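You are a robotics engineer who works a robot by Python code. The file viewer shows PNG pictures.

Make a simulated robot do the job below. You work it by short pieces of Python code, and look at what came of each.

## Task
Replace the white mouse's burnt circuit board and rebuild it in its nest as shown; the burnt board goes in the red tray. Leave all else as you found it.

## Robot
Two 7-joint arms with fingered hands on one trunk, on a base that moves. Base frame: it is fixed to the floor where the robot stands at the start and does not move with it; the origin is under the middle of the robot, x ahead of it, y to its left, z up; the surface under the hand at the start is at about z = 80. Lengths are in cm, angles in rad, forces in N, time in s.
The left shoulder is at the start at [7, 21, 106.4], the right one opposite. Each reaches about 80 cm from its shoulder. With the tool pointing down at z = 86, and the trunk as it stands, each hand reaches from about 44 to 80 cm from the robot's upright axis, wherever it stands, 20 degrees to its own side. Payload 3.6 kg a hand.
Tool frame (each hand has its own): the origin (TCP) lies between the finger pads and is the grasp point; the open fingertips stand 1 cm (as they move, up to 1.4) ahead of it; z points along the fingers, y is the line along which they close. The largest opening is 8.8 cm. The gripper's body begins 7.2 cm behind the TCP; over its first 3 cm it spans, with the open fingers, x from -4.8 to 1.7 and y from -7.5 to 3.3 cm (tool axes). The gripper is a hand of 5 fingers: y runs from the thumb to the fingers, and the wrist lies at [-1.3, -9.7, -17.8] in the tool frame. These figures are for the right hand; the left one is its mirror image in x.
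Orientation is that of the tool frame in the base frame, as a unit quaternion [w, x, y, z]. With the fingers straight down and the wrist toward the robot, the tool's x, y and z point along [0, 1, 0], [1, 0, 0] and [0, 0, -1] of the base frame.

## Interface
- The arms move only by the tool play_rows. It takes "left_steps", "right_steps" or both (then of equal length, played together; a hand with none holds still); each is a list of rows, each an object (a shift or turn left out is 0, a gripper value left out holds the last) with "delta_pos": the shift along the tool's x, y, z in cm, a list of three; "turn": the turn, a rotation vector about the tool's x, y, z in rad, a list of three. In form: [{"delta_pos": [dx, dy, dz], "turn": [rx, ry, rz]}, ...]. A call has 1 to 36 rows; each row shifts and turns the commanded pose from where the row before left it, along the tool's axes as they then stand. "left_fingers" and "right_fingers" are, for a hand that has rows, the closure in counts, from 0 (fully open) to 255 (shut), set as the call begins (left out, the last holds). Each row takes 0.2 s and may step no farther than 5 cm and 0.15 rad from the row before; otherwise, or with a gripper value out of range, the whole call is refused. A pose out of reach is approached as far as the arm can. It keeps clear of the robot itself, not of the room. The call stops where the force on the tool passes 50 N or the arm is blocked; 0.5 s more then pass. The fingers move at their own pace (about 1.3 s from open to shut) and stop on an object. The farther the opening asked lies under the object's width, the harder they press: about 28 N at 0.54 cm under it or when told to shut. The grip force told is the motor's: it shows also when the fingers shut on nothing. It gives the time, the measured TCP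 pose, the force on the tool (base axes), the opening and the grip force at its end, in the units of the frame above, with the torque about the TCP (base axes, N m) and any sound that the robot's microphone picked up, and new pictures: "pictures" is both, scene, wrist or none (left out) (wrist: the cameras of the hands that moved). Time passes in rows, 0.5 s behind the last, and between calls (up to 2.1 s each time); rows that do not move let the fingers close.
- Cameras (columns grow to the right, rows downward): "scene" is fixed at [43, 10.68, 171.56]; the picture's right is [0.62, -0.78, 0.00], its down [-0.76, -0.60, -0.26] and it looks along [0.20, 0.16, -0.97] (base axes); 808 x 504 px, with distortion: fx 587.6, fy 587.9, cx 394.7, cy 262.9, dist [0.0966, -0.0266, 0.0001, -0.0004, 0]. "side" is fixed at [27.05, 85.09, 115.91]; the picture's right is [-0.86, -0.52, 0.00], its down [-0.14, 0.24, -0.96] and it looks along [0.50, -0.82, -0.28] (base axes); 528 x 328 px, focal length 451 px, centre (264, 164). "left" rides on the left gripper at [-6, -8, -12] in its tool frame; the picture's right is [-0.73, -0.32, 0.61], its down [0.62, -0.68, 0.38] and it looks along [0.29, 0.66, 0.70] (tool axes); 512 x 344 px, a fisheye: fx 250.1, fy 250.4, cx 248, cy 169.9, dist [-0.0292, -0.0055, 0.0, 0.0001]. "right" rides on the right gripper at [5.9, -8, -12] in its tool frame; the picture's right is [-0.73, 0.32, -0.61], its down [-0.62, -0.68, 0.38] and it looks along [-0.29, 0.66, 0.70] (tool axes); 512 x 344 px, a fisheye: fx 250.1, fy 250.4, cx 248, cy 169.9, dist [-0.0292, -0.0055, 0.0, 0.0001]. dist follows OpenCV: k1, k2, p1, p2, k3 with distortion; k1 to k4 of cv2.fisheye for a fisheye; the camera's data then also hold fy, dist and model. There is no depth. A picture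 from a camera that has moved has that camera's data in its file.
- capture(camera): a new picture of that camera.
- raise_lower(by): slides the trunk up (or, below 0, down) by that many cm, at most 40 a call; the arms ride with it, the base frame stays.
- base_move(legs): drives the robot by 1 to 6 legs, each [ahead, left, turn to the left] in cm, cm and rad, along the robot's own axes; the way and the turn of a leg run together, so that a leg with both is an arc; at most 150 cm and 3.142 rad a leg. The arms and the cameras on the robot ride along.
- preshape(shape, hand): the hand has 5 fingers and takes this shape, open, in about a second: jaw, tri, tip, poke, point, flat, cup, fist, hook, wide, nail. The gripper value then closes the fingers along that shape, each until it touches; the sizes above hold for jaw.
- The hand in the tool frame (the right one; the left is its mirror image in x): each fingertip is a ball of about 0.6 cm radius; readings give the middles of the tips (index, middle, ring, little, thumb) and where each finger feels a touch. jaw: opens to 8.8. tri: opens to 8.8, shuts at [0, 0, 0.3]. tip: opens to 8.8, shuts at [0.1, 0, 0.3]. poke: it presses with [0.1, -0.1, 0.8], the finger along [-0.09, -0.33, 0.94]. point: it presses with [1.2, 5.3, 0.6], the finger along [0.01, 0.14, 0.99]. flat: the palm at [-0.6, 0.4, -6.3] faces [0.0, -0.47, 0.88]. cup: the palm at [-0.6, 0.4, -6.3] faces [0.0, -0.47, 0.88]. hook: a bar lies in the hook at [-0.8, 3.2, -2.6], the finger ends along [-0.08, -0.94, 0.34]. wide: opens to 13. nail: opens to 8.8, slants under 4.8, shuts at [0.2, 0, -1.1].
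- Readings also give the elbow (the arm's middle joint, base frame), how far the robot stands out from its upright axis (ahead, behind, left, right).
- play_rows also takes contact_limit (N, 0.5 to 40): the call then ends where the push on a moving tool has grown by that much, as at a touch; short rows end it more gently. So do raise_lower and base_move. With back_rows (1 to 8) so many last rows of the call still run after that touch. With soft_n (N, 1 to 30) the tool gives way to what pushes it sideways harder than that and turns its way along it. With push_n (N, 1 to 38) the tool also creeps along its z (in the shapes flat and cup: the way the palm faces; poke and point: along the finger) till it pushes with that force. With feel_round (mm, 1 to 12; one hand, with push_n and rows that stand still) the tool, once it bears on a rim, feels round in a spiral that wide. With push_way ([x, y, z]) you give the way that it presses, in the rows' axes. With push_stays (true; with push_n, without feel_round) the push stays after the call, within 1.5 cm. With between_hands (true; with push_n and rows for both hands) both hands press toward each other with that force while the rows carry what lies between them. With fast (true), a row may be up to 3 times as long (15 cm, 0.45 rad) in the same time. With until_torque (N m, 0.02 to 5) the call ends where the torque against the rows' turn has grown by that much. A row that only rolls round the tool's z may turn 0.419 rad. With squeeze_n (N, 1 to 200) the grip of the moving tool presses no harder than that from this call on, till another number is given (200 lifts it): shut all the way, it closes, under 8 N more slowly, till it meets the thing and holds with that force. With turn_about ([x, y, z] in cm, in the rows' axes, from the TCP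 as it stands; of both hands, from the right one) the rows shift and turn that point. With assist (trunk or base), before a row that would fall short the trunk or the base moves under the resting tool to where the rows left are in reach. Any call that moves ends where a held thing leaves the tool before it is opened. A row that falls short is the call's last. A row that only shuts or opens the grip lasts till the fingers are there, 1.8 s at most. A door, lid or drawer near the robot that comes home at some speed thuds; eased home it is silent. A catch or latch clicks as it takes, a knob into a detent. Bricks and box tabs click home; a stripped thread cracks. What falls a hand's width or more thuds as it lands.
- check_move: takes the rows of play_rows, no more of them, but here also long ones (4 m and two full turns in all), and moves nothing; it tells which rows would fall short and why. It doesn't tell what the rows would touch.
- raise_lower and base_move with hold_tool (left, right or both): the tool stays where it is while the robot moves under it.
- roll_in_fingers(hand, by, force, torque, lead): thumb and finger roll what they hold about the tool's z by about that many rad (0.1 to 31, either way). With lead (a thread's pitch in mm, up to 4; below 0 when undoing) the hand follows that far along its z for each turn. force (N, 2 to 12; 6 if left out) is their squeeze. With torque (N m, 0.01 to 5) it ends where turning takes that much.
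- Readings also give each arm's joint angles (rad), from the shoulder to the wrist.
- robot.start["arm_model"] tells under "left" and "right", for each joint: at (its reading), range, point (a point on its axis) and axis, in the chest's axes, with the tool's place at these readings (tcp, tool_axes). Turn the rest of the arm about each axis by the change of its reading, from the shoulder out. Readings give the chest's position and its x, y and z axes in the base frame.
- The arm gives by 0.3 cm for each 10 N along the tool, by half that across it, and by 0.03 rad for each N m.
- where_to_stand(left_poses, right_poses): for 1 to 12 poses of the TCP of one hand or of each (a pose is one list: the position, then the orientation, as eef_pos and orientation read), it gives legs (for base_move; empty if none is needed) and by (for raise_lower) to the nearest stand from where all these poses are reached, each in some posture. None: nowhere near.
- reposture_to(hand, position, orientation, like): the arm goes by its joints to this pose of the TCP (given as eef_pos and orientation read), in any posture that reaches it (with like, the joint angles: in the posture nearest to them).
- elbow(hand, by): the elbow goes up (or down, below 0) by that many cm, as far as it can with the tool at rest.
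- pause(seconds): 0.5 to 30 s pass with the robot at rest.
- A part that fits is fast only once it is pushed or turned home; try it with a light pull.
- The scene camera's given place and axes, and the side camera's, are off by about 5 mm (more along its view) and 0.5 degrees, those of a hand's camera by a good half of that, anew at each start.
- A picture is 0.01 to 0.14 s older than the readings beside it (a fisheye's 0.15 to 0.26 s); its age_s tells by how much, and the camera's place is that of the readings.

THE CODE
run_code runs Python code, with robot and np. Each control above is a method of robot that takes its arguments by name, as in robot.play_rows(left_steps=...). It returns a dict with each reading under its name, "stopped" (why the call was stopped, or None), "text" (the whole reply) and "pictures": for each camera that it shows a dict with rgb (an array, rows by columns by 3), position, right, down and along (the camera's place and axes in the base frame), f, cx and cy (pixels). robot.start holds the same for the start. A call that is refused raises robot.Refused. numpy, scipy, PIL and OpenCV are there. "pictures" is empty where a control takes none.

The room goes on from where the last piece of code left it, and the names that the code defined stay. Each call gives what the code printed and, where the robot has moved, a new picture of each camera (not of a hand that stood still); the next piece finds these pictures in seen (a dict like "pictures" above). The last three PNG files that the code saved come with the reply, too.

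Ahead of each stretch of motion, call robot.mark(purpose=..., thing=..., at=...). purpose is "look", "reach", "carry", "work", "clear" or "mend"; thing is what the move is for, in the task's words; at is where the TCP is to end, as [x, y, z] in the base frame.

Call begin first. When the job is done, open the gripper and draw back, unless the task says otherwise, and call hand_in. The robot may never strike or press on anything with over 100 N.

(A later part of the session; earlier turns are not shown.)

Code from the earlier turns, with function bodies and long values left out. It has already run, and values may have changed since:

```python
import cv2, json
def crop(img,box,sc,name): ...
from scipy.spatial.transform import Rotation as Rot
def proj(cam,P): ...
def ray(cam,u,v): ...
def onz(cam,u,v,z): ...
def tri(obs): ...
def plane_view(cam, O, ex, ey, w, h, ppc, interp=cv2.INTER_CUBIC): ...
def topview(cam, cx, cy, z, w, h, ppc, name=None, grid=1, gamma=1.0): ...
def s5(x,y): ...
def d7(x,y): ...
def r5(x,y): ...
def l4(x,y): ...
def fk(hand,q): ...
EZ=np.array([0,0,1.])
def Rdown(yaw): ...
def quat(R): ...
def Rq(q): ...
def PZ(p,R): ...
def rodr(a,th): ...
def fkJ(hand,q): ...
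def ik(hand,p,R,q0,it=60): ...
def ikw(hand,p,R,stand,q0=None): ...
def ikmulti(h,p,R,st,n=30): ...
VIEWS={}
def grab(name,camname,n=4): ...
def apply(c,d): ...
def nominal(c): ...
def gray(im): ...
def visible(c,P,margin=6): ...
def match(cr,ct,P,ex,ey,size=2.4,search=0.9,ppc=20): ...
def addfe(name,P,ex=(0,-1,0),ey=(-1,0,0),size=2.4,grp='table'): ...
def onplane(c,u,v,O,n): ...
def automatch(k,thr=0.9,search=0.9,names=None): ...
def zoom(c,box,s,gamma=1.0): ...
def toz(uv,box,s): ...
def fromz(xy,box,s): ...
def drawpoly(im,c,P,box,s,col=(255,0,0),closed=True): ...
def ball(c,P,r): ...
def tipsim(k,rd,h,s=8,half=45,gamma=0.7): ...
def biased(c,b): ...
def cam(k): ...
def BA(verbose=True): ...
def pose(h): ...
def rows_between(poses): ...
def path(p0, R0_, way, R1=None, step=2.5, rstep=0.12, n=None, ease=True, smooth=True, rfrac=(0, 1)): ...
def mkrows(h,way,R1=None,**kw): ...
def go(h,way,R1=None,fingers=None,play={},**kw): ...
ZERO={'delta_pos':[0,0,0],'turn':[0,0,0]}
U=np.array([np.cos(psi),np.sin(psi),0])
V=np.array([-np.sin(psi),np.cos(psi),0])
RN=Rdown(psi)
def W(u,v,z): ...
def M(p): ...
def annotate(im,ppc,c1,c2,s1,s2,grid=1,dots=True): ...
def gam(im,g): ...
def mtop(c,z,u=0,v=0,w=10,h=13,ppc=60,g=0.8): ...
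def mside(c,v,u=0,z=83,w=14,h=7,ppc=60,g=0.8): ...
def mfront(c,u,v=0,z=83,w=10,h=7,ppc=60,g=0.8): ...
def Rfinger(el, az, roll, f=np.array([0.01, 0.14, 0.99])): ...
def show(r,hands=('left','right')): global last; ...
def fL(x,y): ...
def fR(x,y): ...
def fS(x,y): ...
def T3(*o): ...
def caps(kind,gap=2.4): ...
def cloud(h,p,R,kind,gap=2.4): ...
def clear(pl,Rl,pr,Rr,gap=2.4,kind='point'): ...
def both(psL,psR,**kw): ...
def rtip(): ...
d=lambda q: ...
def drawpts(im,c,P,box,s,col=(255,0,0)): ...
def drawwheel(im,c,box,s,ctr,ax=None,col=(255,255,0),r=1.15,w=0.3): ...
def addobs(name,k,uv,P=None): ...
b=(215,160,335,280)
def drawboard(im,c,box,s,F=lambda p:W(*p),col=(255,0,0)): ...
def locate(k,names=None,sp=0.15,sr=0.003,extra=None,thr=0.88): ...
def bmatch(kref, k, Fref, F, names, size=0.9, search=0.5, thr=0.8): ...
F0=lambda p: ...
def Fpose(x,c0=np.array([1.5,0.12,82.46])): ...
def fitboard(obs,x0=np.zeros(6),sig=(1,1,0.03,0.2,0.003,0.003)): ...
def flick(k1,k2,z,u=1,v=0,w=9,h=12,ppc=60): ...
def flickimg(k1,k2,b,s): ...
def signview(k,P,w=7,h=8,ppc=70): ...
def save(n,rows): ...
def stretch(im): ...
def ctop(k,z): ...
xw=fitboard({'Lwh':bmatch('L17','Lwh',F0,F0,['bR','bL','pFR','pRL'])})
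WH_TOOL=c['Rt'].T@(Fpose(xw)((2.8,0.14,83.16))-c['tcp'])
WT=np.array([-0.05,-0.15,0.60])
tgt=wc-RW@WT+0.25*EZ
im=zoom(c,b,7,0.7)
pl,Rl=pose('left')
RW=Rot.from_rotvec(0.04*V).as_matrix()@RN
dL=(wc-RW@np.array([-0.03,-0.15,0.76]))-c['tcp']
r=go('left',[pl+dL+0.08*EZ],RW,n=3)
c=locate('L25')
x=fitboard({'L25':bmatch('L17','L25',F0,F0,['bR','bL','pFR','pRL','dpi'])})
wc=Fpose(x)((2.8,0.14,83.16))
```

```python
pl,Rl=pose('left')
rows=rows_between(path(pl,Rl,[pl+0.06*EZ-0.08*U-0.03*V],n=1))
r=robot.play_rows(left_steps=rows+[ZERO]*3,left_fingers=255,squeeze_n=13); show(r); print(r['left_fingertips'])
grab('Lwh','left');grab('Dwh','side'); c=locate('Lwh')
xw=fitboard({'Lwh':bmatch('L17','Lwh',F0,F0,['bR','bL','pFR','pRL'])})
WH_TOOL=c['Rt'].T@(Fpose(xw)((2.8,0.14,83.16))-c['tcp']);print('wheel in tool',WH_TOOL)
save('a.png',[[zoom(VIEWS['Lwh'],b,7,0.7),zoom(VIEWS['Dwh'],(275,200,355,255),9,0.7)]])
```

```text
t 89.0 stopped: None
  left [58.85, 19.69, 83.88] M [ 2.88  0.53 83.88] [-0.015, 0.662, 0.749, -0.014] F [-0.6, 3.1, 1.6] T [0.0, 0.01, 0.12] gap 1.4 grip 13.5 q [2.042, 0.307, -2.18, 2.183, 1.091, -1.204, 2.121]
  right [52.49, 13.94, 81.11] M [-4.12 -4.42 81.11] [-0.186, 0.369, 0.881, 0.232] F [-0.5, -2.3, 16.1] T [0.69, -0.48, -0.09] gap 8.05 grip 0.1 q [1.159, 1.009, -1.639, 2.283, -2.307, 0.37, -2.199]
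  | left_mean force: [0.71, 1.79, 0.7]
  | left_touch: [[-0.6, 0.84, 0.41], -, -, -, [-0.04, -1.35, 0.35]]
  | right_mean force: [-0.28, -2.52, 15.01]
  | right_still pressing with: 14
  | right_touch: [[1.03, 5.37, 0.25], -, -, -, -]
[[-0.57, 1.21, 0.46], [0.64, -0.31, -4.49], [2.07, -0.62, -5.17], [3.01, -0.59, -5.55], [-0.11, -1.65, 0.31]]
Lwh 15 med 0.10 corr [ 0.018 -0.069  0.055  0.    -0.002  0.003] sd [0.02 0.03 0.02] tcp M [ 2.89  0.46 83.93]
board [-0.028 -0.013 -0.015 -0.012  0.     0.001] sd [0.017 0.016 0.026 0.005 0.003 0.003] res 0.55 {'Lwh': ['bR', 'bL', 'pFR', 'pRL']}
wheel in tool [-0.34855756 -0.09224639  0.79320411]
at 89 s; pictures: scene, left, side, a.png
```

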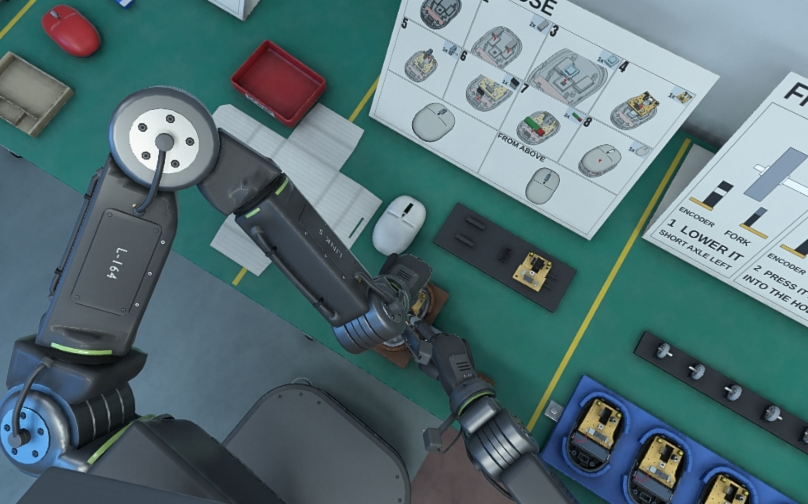

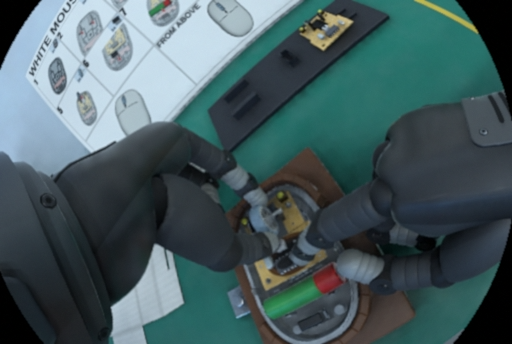

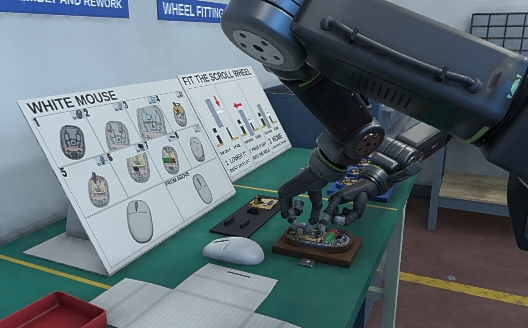

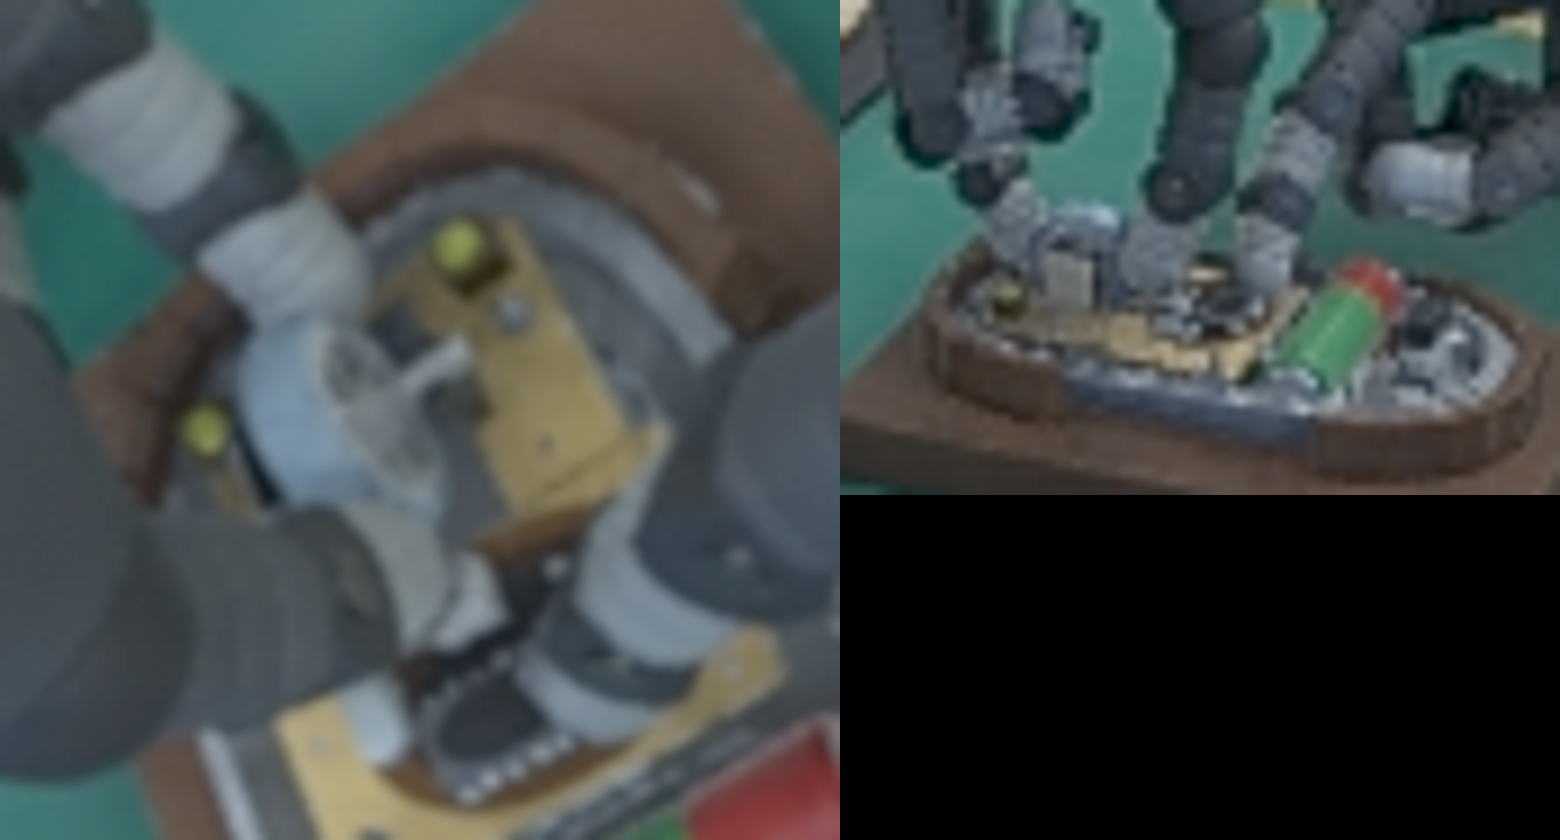

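```python
pl,Rl=pose('left')
robot.mark(purpose='work',thing="white mouse's scroll wheel",at=[float(a) for a in pl-0.4*V])
r=go('left',[pl-0.45*V],n=5,ease=False,play=dict(contact_limit=6)); show(r); print(r['left_fingertips'])
grab('L26','left');grab('D26','side')
save('a.png',[[zoom(VIEWS['Lwh'],b,6,0.7),zoom(VIEWS['L26'],b,6,0.7)]]);save('b.png',[[zoom(VIEWS[k],(275,200,355,255),9,0.7) for k in('Dwh','D26')]])
```

```text
t 90.3 stopped: None
  left [58.95, 19.35, 83.92] M [ 2.94  0.18 83.92] [-0.015, 0.664, 0.748, -0.014] F [-1.2, 4.8, 0.8] T [0.03, 0.01, -0.06] gap 1.48 grip 13.3 q [2.039, 0.3, -2.176, 2.175, 1.094, -1.204, 2.114]
  | left_touch: [[-0.07, 0.93, 0.44], -, -, -, [-0.09, -1.27, 0.42]]
  | right_still pressing with: 14
  | right_touch: [[1.01, 5.3, 0.28], -, -, -, -]
t 90.3 stopped: None
  left [58.95, 19.35, 83.92] M [ 2.94  0.18 83.92] [-0.015, 0.664, 0.748, -0.014] F [-1.2, 4.8, 0.8] T [0.03, 0.01, -0.06] gap 1.48 grip 13.3 q [2.039, 0.3, -2.176, 2.175, 1.094, -1.204, 2.114]
  right [52.48, 13.89, 81.1] M [-4.13 -4.47 81.1 ] [-0.185, 0.369, 0.881, 0.23] F [0.1, -2.8, 14.7] T [0.58, -0.45, -0.1] gap 0.0 grip 0.0 q [1.166, 1.011, -1.642, 2.283, -2.299, 0.37, -2.204]
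  | left_touch: [[-0.07, 0.93, 0.44], -, -, -, [-0.09, -1.27, 0.42]]
  | right_still pressing with: 14
  | right_touch: [[1.01, 5.3, 0.28], -, -, -, -]
[[-0.14, 1.21, 0.26], [0.73, -0.2, -4.91], [2.13, -0.42, -5.46], [3.11, -0.39, -5.86], [-0.06, -1.68, 0.18]]
at 90 s; pictures: scene, right, side, a.png, b.png
```

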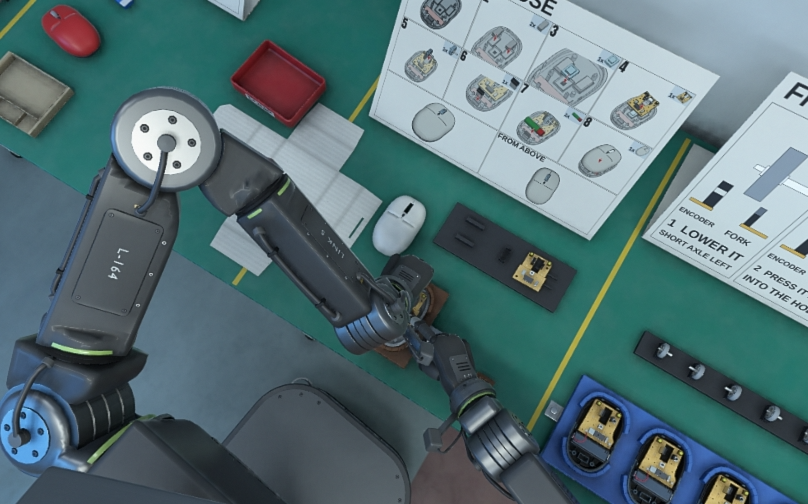

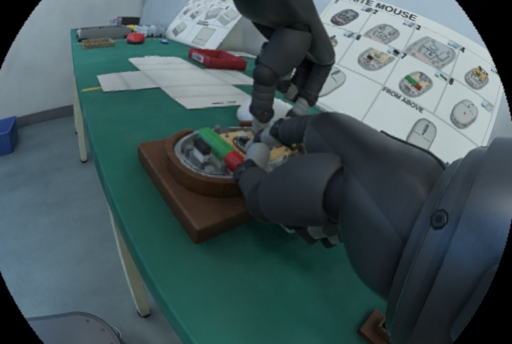

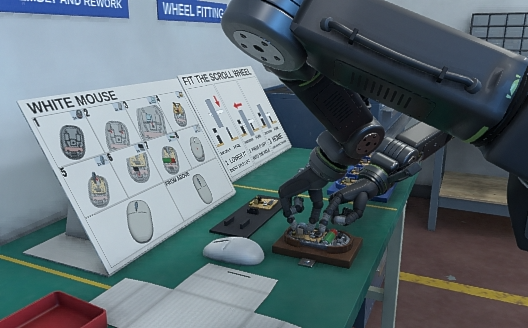

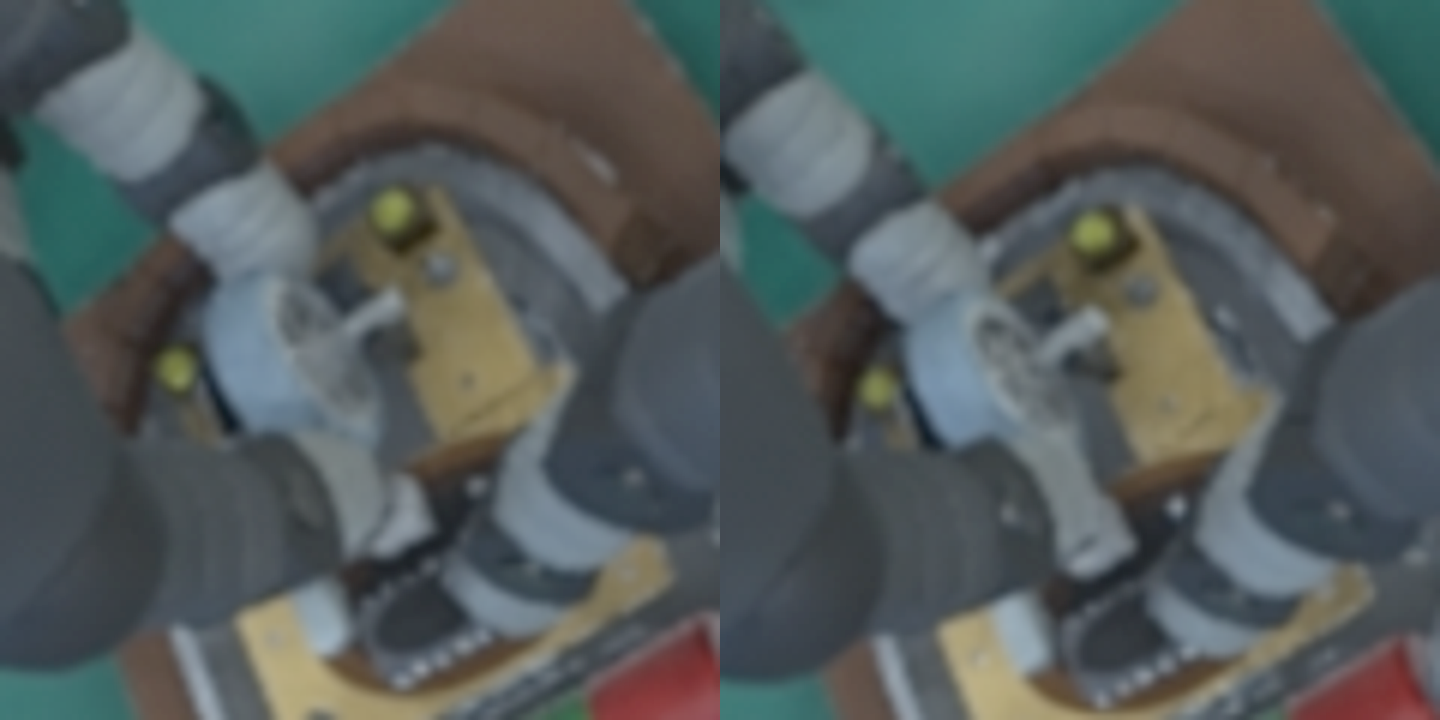

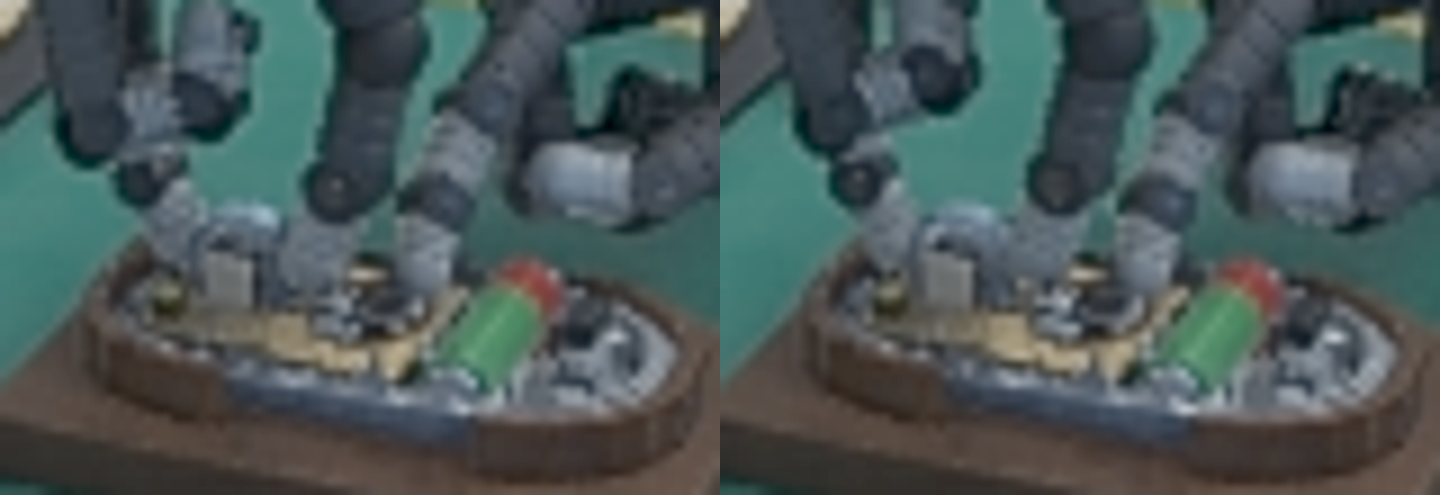

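```python
pl,Rl=pose('left')
r=go('left',[pl-0.4*V],n=5,ease=False,play=dict(contact_limit=5)); show(r); print(r['left_fingertips'])
grab('L27','left');grab('D27','side')
save('a.png',[[zoom(VIEWS['L26'],b,6,0.7),zoom(VIEWS['L27'],b,6,0.7)]]);save('b.png',[[zoom(VIEWS[k],(275,200,355,255),9,0.7) for k in('D26','D27')]])
```

```text
t 92.1 stopped: stopped in row 5 (left hand): the force on the tool changed by as much as was asked; the commanded pose now lies on the row's line, as far along as the tool got
  left [58.91, 19.38, 83.83] M [ 2.91  0.21 83.83] [-0.015, 0.664, 0.748, -0.014] F [-1.5, 6.7, 2.6] T [0.02, 0.02, -0.04] gap 1.49 grip 13.2 q [2.037, 0.298, -2.173, 2.171, 1.096, -1.206, 2.112]
  | left_touch: [[-0.12, 0.9, 0.34], -, -, -, [-0.04, -1.33, 0.38]]
  | right_still pressing with: 14
  | right_touch: [[0.95, 5.33, 0.27], -, -, -, -]
  | stopped in row 5 (left hand): the force on the tool changed by as much as was asked; the commanded pose now lies on the row's line, as far along as the tool got
t 92.1 stopped: stopped in row 5 (left hand): the force on the tool changed by as much as was asked; the commanded pose now lies on the row's line, as far along as the tool got
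  left [58.91, 19.38, 83.83] M [ 2.91  0.21 83.83] [-0.015, 0.664, 0.748, -0.014] F [-1.5, 6.7, 2.6] T [0.02, 0.02, -0.04] gap 1.49 grip 13.2 q [2.037, 0.298, -2.173, 2.171, 1.096, -1.206, 2.112]
  right [52.46, 13.98, 81.2] M [-4.14 -4.38 81.2 ] [-0.185, 0.369, 0.881, 0.231] F [-1.0, -2.5, 13.1] T [0.63, -0.43, -0.13] gap 0.0 grip 0.0 q [1.164, 1.011, -1.642, 2.281, -2.299, 0.37, -2.204]
  | left_touch: [[-0.12, 0.9, 0.34], -, -, -, [-0.04, -1.33, 0.38]]
  | right_still pressing with: 14
  | right_touch: [[0.95, 5.33, 0.27], -, -, -, -]
  | stopped in row 5 (left hand): the force on the tool changed by as much as was asked; the commanded pose now lies on the row's line, as far along as the tool got
[[-0.07, 1.13, 0.39], [0.73, -0.2, -4.91], [2.18, -0.36, -5.4], [3.1, -0.44, -5.93], [-0.06, -1.68, 0.18]]
at 92 s; pictures: scene, side, a.png, b.png
```

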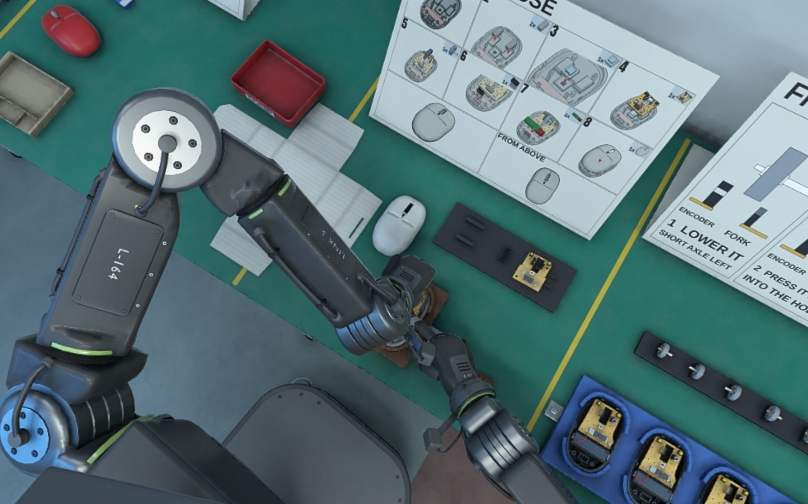

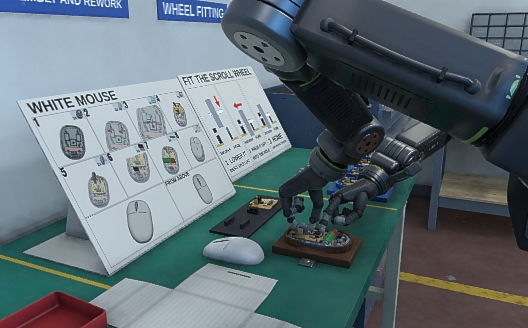

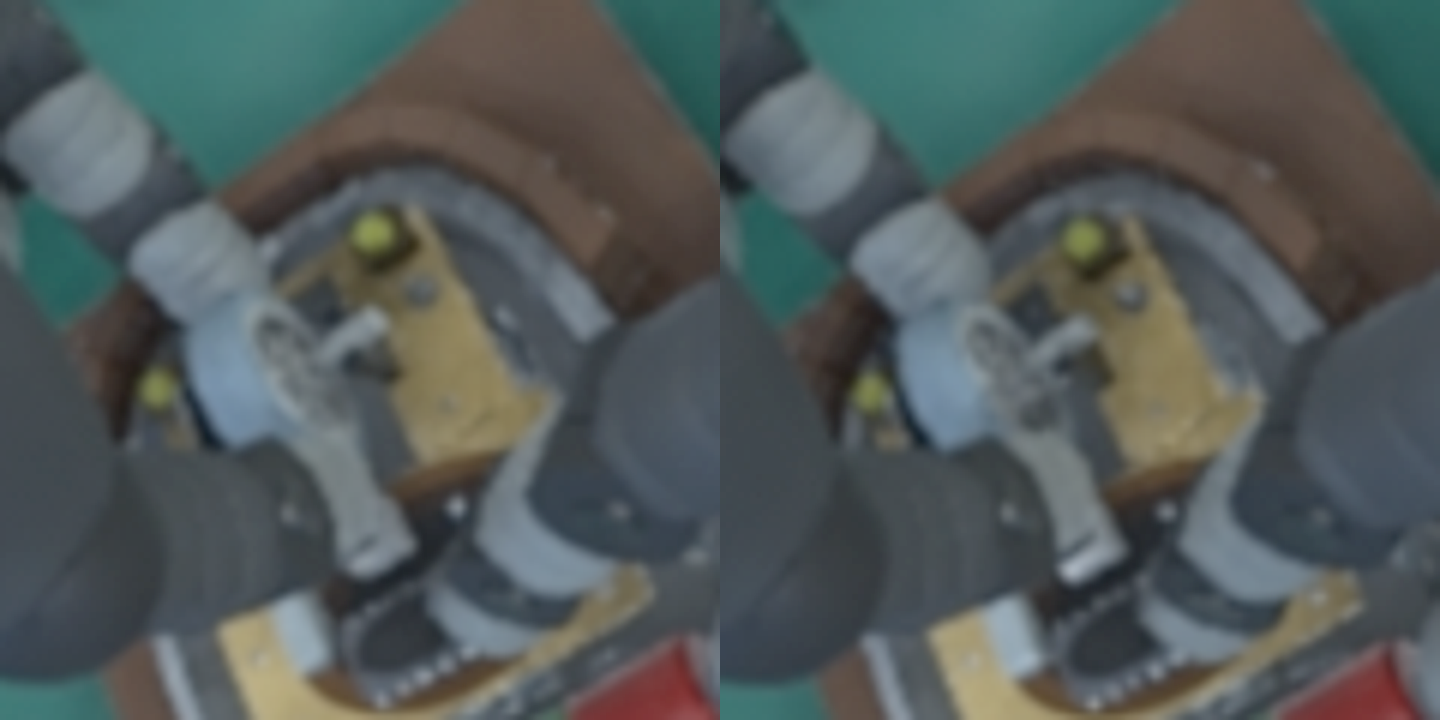

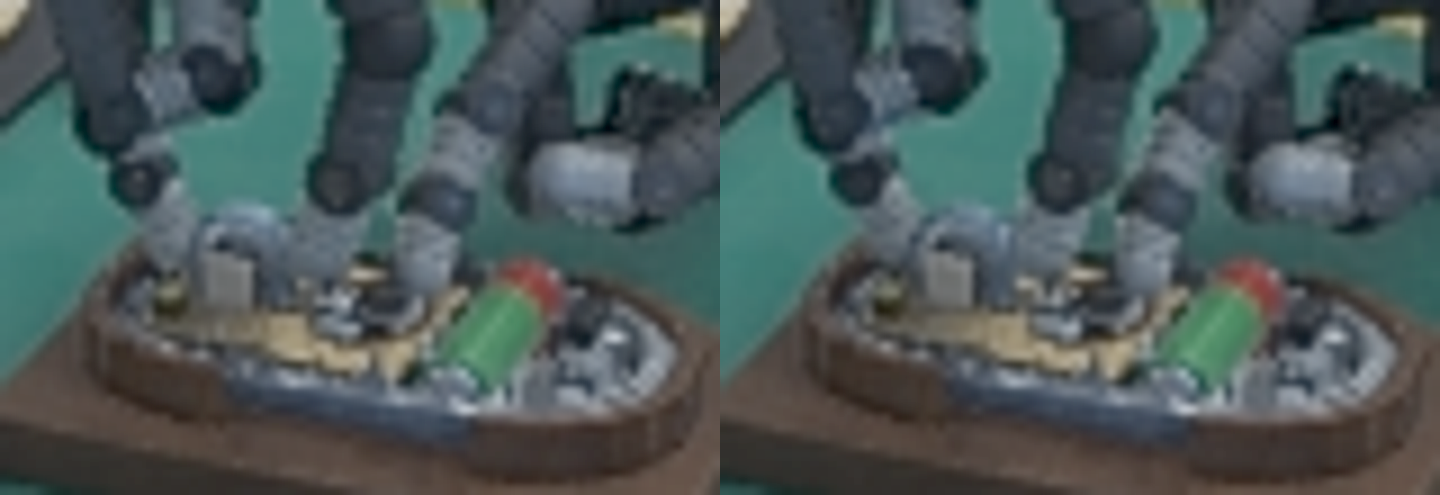

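```python
pl,Rl=pose('left'); pr,Rr=pose('right'); t0=rtip(); print(M(t0))
dd=1.35*U-0.28*V
robot.mark(purpose='work',thing='burnt board (hold it down)',at=[float(a) for a in pr+dd-0.3*EZ])
psL=path(pl,Rl,[pl+0.2*V],n=3)
psR=path(pr,Rr,[pr+1.15*EZ-0.15*V,pr+1.15*EZ+dd,pr+0.75*EZ+dd],n=7)
r=both(psL,psR); print(M(rtip()))
pr,Rr=pose('right')
r=robot.play_rows(right_steps=[ZERO]*9,push_n=26,push_way=[float(a) for a in Rr.T@-EZ],push_stays=True); show(r); print(M(rtip()),r['left_fingertips'])
grab('L28','left');grab('D28','side')
save('a.png',[[zoom(VIEWS['L28'],b,7,0.7),zoom(VIEWS['D28'],(275,200,355,255),9,0.7)]])
```

```text
[-0.55992366 -0.84610835 83.43072699]
t 94.2 stopped: None
  left [59.06, 19.38, 83.91] M [ 3.06  0.2  83.91] [-0.014, 0.664, 0.747, -0.015] F [-2.5, 4.0, 1.8] T [0.03, 0.06, -0.05] gap 1.49 grip 13.0 q [2.039, 0.304, -2.173, 2.178, 1.094, -1.206, 2.112]
  right [53.95, 13.92, 81.4] M [-2.67 -4.61 81.4 ] [-0.189, 0.373, 0.882, 0.218] F [0.2, -0.2, 0.4] T [-0.01, -0.02, -0.01] gap 8.06 grip 0.1 q [1.234, 0.988, -1.677, 2.243, -2.19, 0.375, -2.26]
  | left_touch: [[-0.05, 0.9, 0.4], -, -, -, [-0.21, -1.37, 0.36]]
  | right_touch: [[0.75, 4.8, 0.52], -, -, -, -]
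[ 0.95282443 -1.04298788 83.48454111]
t 96.6 stopped: None
  left [58.89, 19.46, 83.94] M [ 2.9   0.3  83.94] [-0.014, 0.664, 0.748, -0.013] F [0.5, 4.6, 1.0] T [0.0, 0.0, -0.03] gap 1.42 grip 13.3 q [2.037, 0.304, -2.175, 2.173, 1.093, -1.204, 2.11]
  right [53.82, 13.71, 79.77] M [-2.83 -4.81 79.77] [-0.183, 0.364, 0.881, 0.242] F [-5.0, -6.0, 23.9] T [1.21, -0.88, 0.03] gap 0.0 grip 0.1 q [1.155, 0.993, -1.667, 2.208, -2.264, 0.295, -2.274]
  | left_mean force: [-0.32, 4.96, 1.83]
  | left_touch: [[-0.17, 0.91, 0.51], -, -, -, [-0.2, -1.28, 0.39]]
  | right_mean force: [-2.7, -5.61, 14.32]
  | right_still pressing with: 26
  | right_touch: [[1.53, 5.87, -0.19], -, -, -, -]
[ 0.70919417 -1.30203921 82.12358677] [[-0.09, 1.1, 0.32], [0.73, -0.2, -4.91], [2.18, -0.36, -5.4], [3.1, -0.44, -5.93], [-0.23, -1.68, 0.14]]
at 97 s; pictures: scene, right, side, a.png
```

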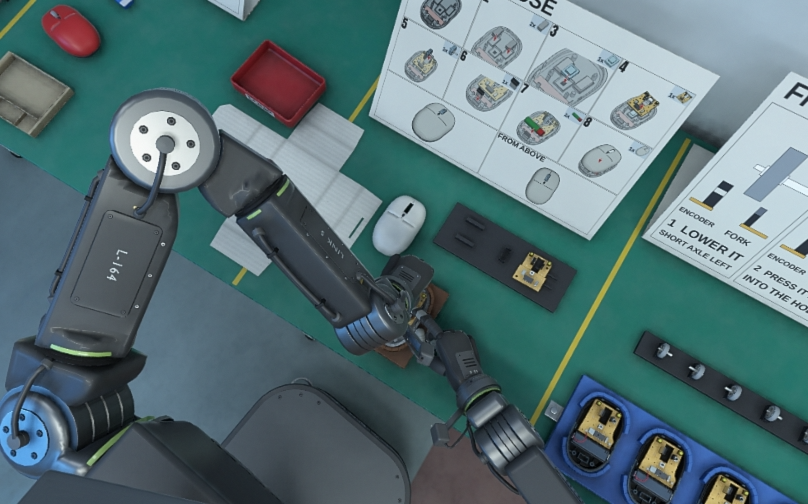

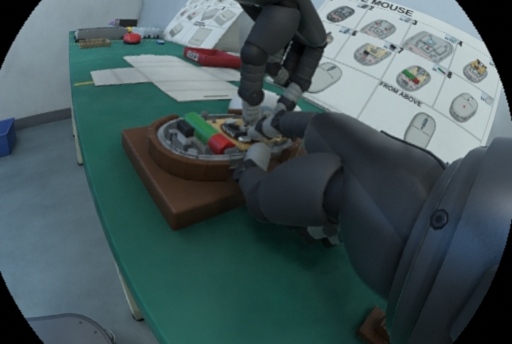

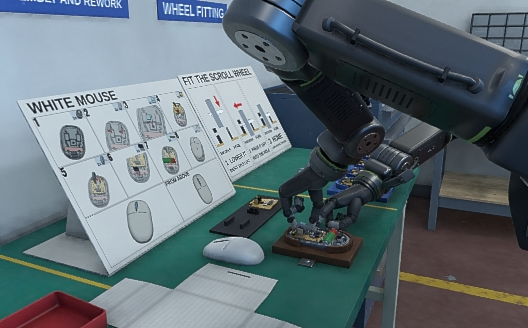

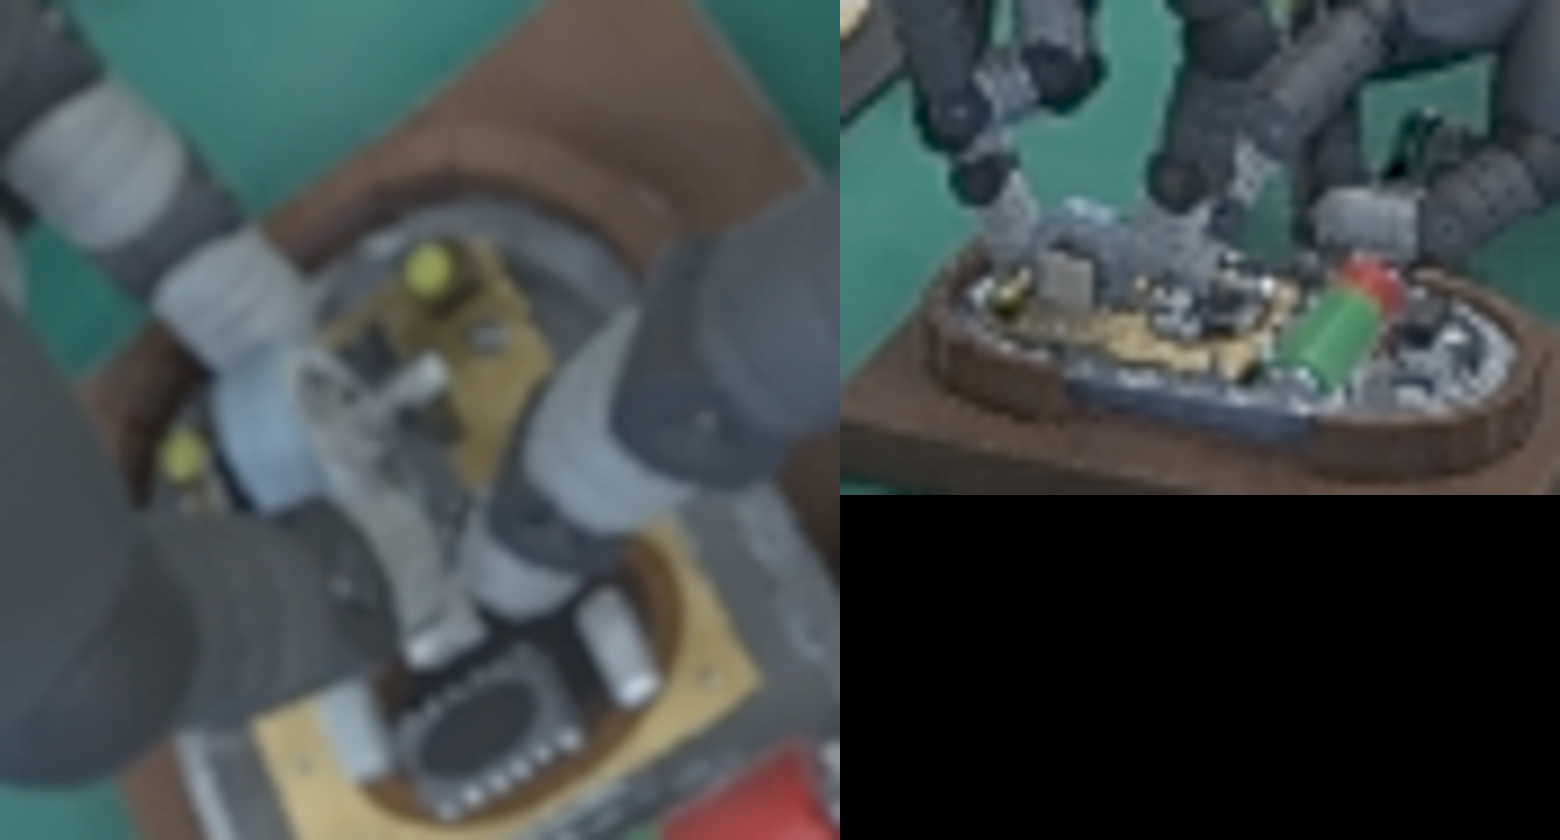

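```python
pl,Rl=pose('left')
robot.mark(purpose='work',thing="white mouse's scroll wheel",at=[float(a) for a in pl+0.6*EZ])
rows=rows_between(path(pl,Rl,[pl+0.15*V],n=2))+[ZERO]
r=robot.play_rows(left_steps=rows,left_fingers=255,squeeze_n=24); show(r); print(r['left_fingertips'])
pl,Rl=pose('left')
r=go('left',[pl+0.7*EZ],n=5,ease=False,play=dict(contact_limit=14)); show(r); print(r['left_fingertips'])
grab('L29','left');grab('D29','side')
save('a.png',[[zoom(VIEWS['L29'],b,7,0.7),zoom(VIEWS['D29'],(275,200,355,255),9,0.7)]])
```

```text
t 97.9 stopped: None
  left [58.88, 19.5, 83.98] M [ 2.89  0.34 83.98] [-0.014, 0.665, 0.747, -0.014] F [1.5, 0.9, 2.8] T [-0.01, 0.01, -0.08] gap 1.22 grip 24.2 q [2.037, 0.307, -2.175, 2.173, 1.089, -1.203, 2.108]
  right [53.71, 13.74, 80.18] M [-2.93 -4.76 80.18] [-0.181, 0.36, 0.881, 0.246] F [-2.9, -1.8, 29.2] T [1.28, -1.12, 0.15] gap 0.0 grip 0.1 q [1.155, 0.993, -1.665, 2.21, -2.267, 0.286, -2.278]
  | left_touch: [[-0.01, 0.91, 0.39], -, -, -, [-0.23, -1.2, 0.33]]
  | right_still pressing with: 26
  | right_touch: [[1.09, 5.89, 0.05], -, -, -, -]
[[0.02, 1.11, 0.27], [0.73, -0.2, -4.91], [2.18, -0.36, -5.4], [3.1, -0.44, -5.93], [-0.23, -1.68, 0.14]]
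t 99.4 stopped: stopped in row 5 (left hand): the force on the tool changed by as much as was asked; the commanded pose now lies on the row's line, as far along as the tool got
  left [59.03, 19.36, 85.08] M [ 3.02  0.18 85.08] [-0.011, 0.664, 0.748, -0.013] F [2.8, 3.7, 10.6] T [-0.01, -0.01, 0.02] gap 0.78 grip 11.4 q [2.056, 0.316, -2.159, 2.176, 1.117, -1.21, 2.093]
  | right_still pressing with: 26
  | right_touch: [[0.89, 5.75, 0.09], -, -, -, -]
  | stopped in row 5 (left hand): the force on the tool changed by as much as was asked; the commanded pose now lies on the row's line, as far along as the tool got
t 99.4 stopped: stopped in row 5 (left hand): the force on the tool changed by as much as was asked; the commanded pose now lies on the row's line, as far along as the tool got
  left [59.03, 19.36, 85.08] M [ 3.02  0.18 85.08] [-0.011, 0.664, 0.748, -0.013] F [2.8, 3.7, 10.6] T [-0.01, -0.01, 0.02] gap 0.78 grip 11.4 q [2.056, 0.316, -2.159, 2.176, 1.117, -1.21, 2.093]
  right [53.76, 13.97, 80.44] M [-2.85 -4.54 80.44] [-0.18, 0.36, 0.882, 0.244] F [-2.5, 0.7, 29.5] T [1.23, -1.05, 0.1] gap 0.0 grip 0.1 q [1.162, 0.991, -1.663, 2.215, -2.262, 0.297, -2.276]
  | right_still pressing with: 26
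  | right_touch: [[0.89, 5.75, 0.09], -, -, -, -]
  | stopped in row 5 (left hand): the force on the tool changed by as much as was asked; the commanded pose now lies on the row's line, as far along as the tool got
[[-0.29, 0.19, 0.02], [0.71, -0.2, -4.8], [2.05, -0.4, -5.39], [3.13, -0.52, -5.75], [-0.25, -0.66, 0.02]]
at 100 s; pictures: scene, right, left, side, a.png
```

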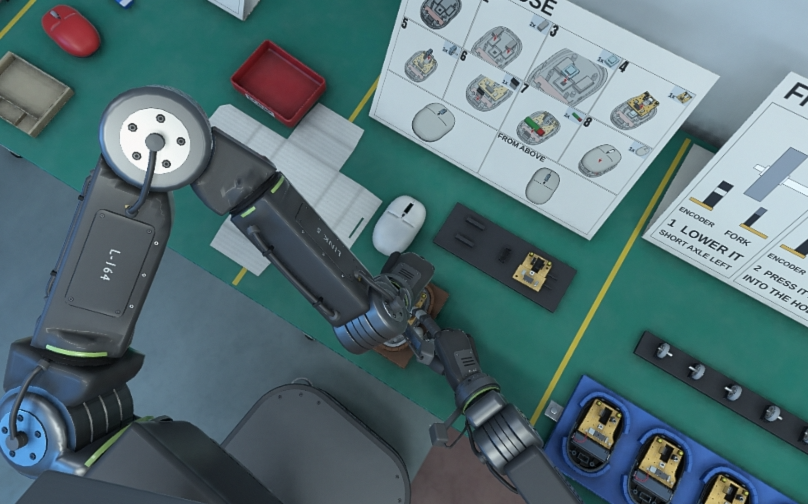

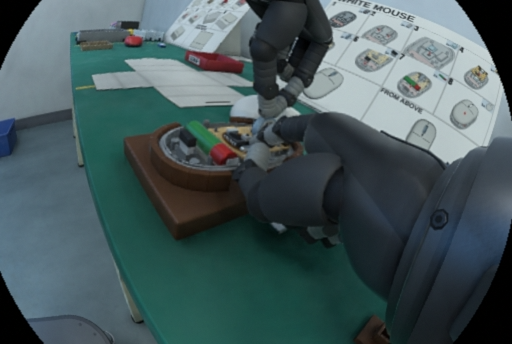

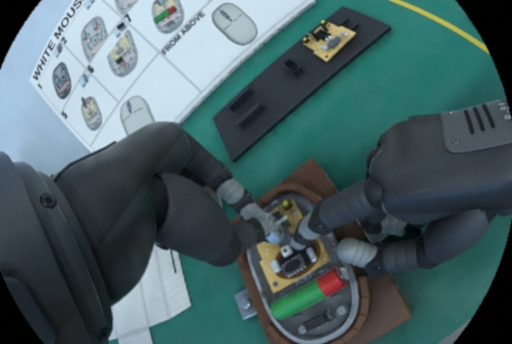

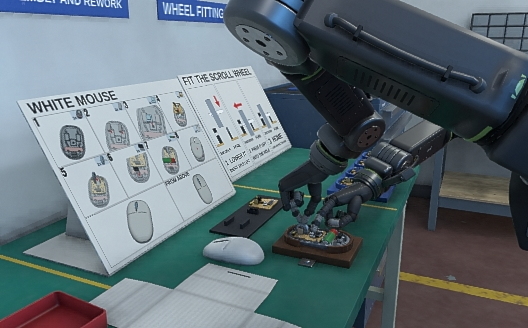

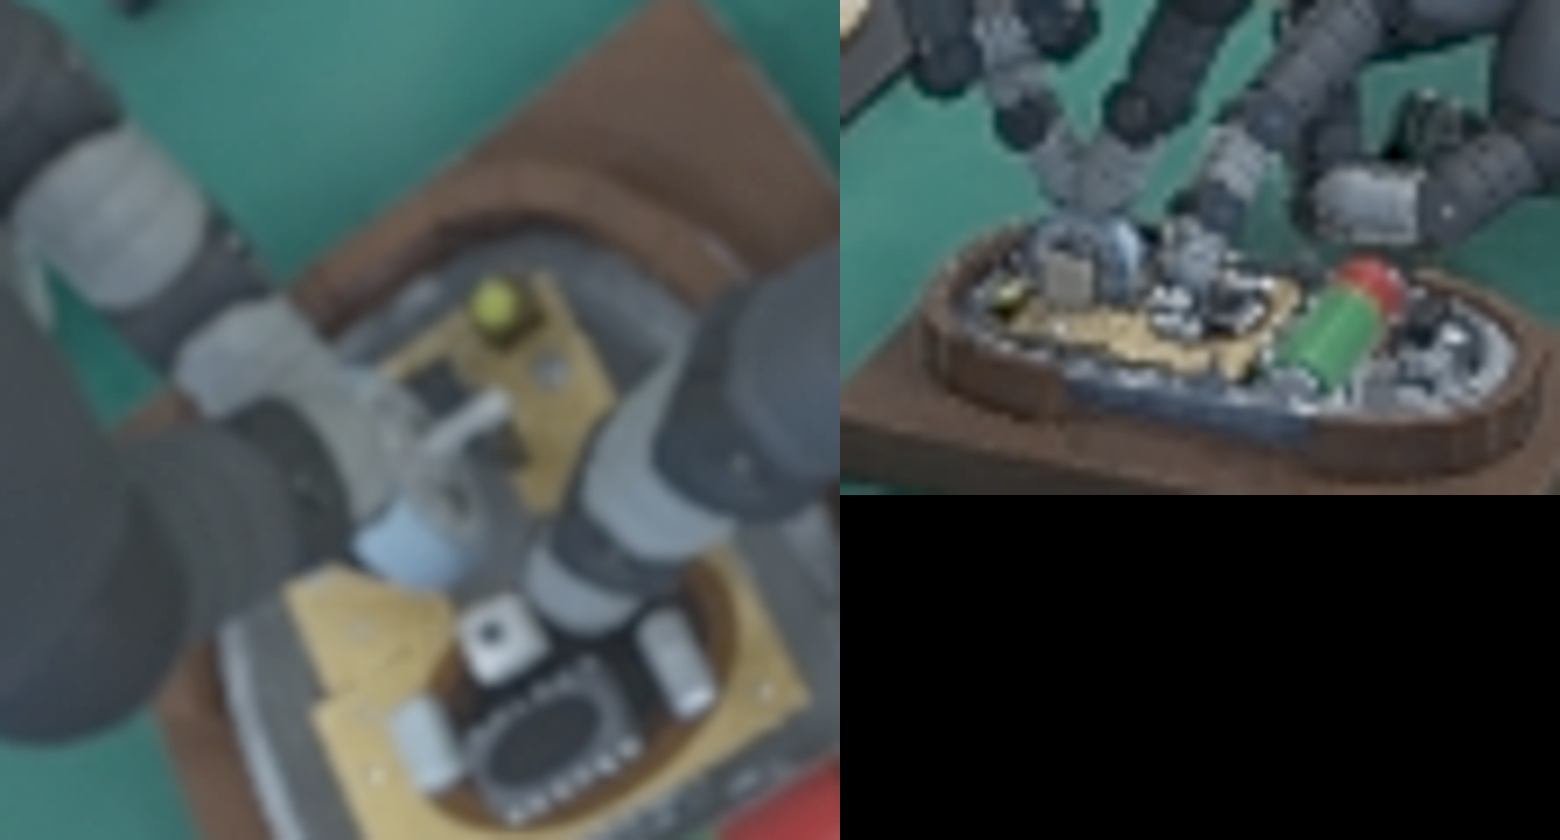

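```python
robot.mark(purpose='mend',thing="white mouse's scroll wheel",at=[float(a) for a in pose('left')[0]])
r=robot.play_rows(left_steps=[ZERO],left_fingers=166); show(r)
grab('L30','left',8)
def enc(k,P,w=3,h=3,ppc=160,lo=15,hi=170):
    im=plane_view(cam(k),P,-V,-U,w,h,ppc,cv2.INTER_LANCZOS4).astype(float); im=gam(np.clip((im-lo)/(hi-lo),0,1)*255,0.7); m=M(P); return annotate(im,ppc,m[1],m[0],-1,-1,grid=0.5,dots=False)
P=W(2.8,0.5,83.62)
save('a.png',[[enc(k,P) for k in('L15','S12','S15')],[enc(k,P) for k in('L12','L17','L22')]])
P=W(18.3,-13.4,82.4)
save('b.png',[[enc(k,P,4,4,120) for k in('R1','S0','R0')],[enc(k,P,4,4,120) for k in('L17','L20','L25')]])
```

```text
t 101.4 stopped: None
  left [59.15, 19.33, 85.11] M [ 3.14  0.14 85.11] [-0.011, 0.664, 0.748, -0.013] F [0.2, 0.0, -0.3] T [0.0, 0.01, 0.0] gap 2.79 grip 0.1 q [2.056, 0.314, -2.155, 2.176, 1.117, -1.211, 2.093]
  right [53.91, 13.96, 80.49] M [-2.71 -4.57 80.49] [-0.182, 0.361, 0.882, 0.243] F [-1.4, -0.9, 27.2] T [1.1, -0.95, 0.04] gap 0.0 grip 0.0 q [1.166, 0.99, -1.663, 2.217, -2.258, 0.304, -2.274]
  | left_mean force: [0.25, 0.01, 0.46]
  | right_mean force: [-1.78, 1.18, 27.02]
  | right_still pressing with: 26
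  | right_touch: [[0.87, 5.76, 0.06], -, -, -, -]
at 101 s; pictures: scene, left, side, a.png, b.png
```

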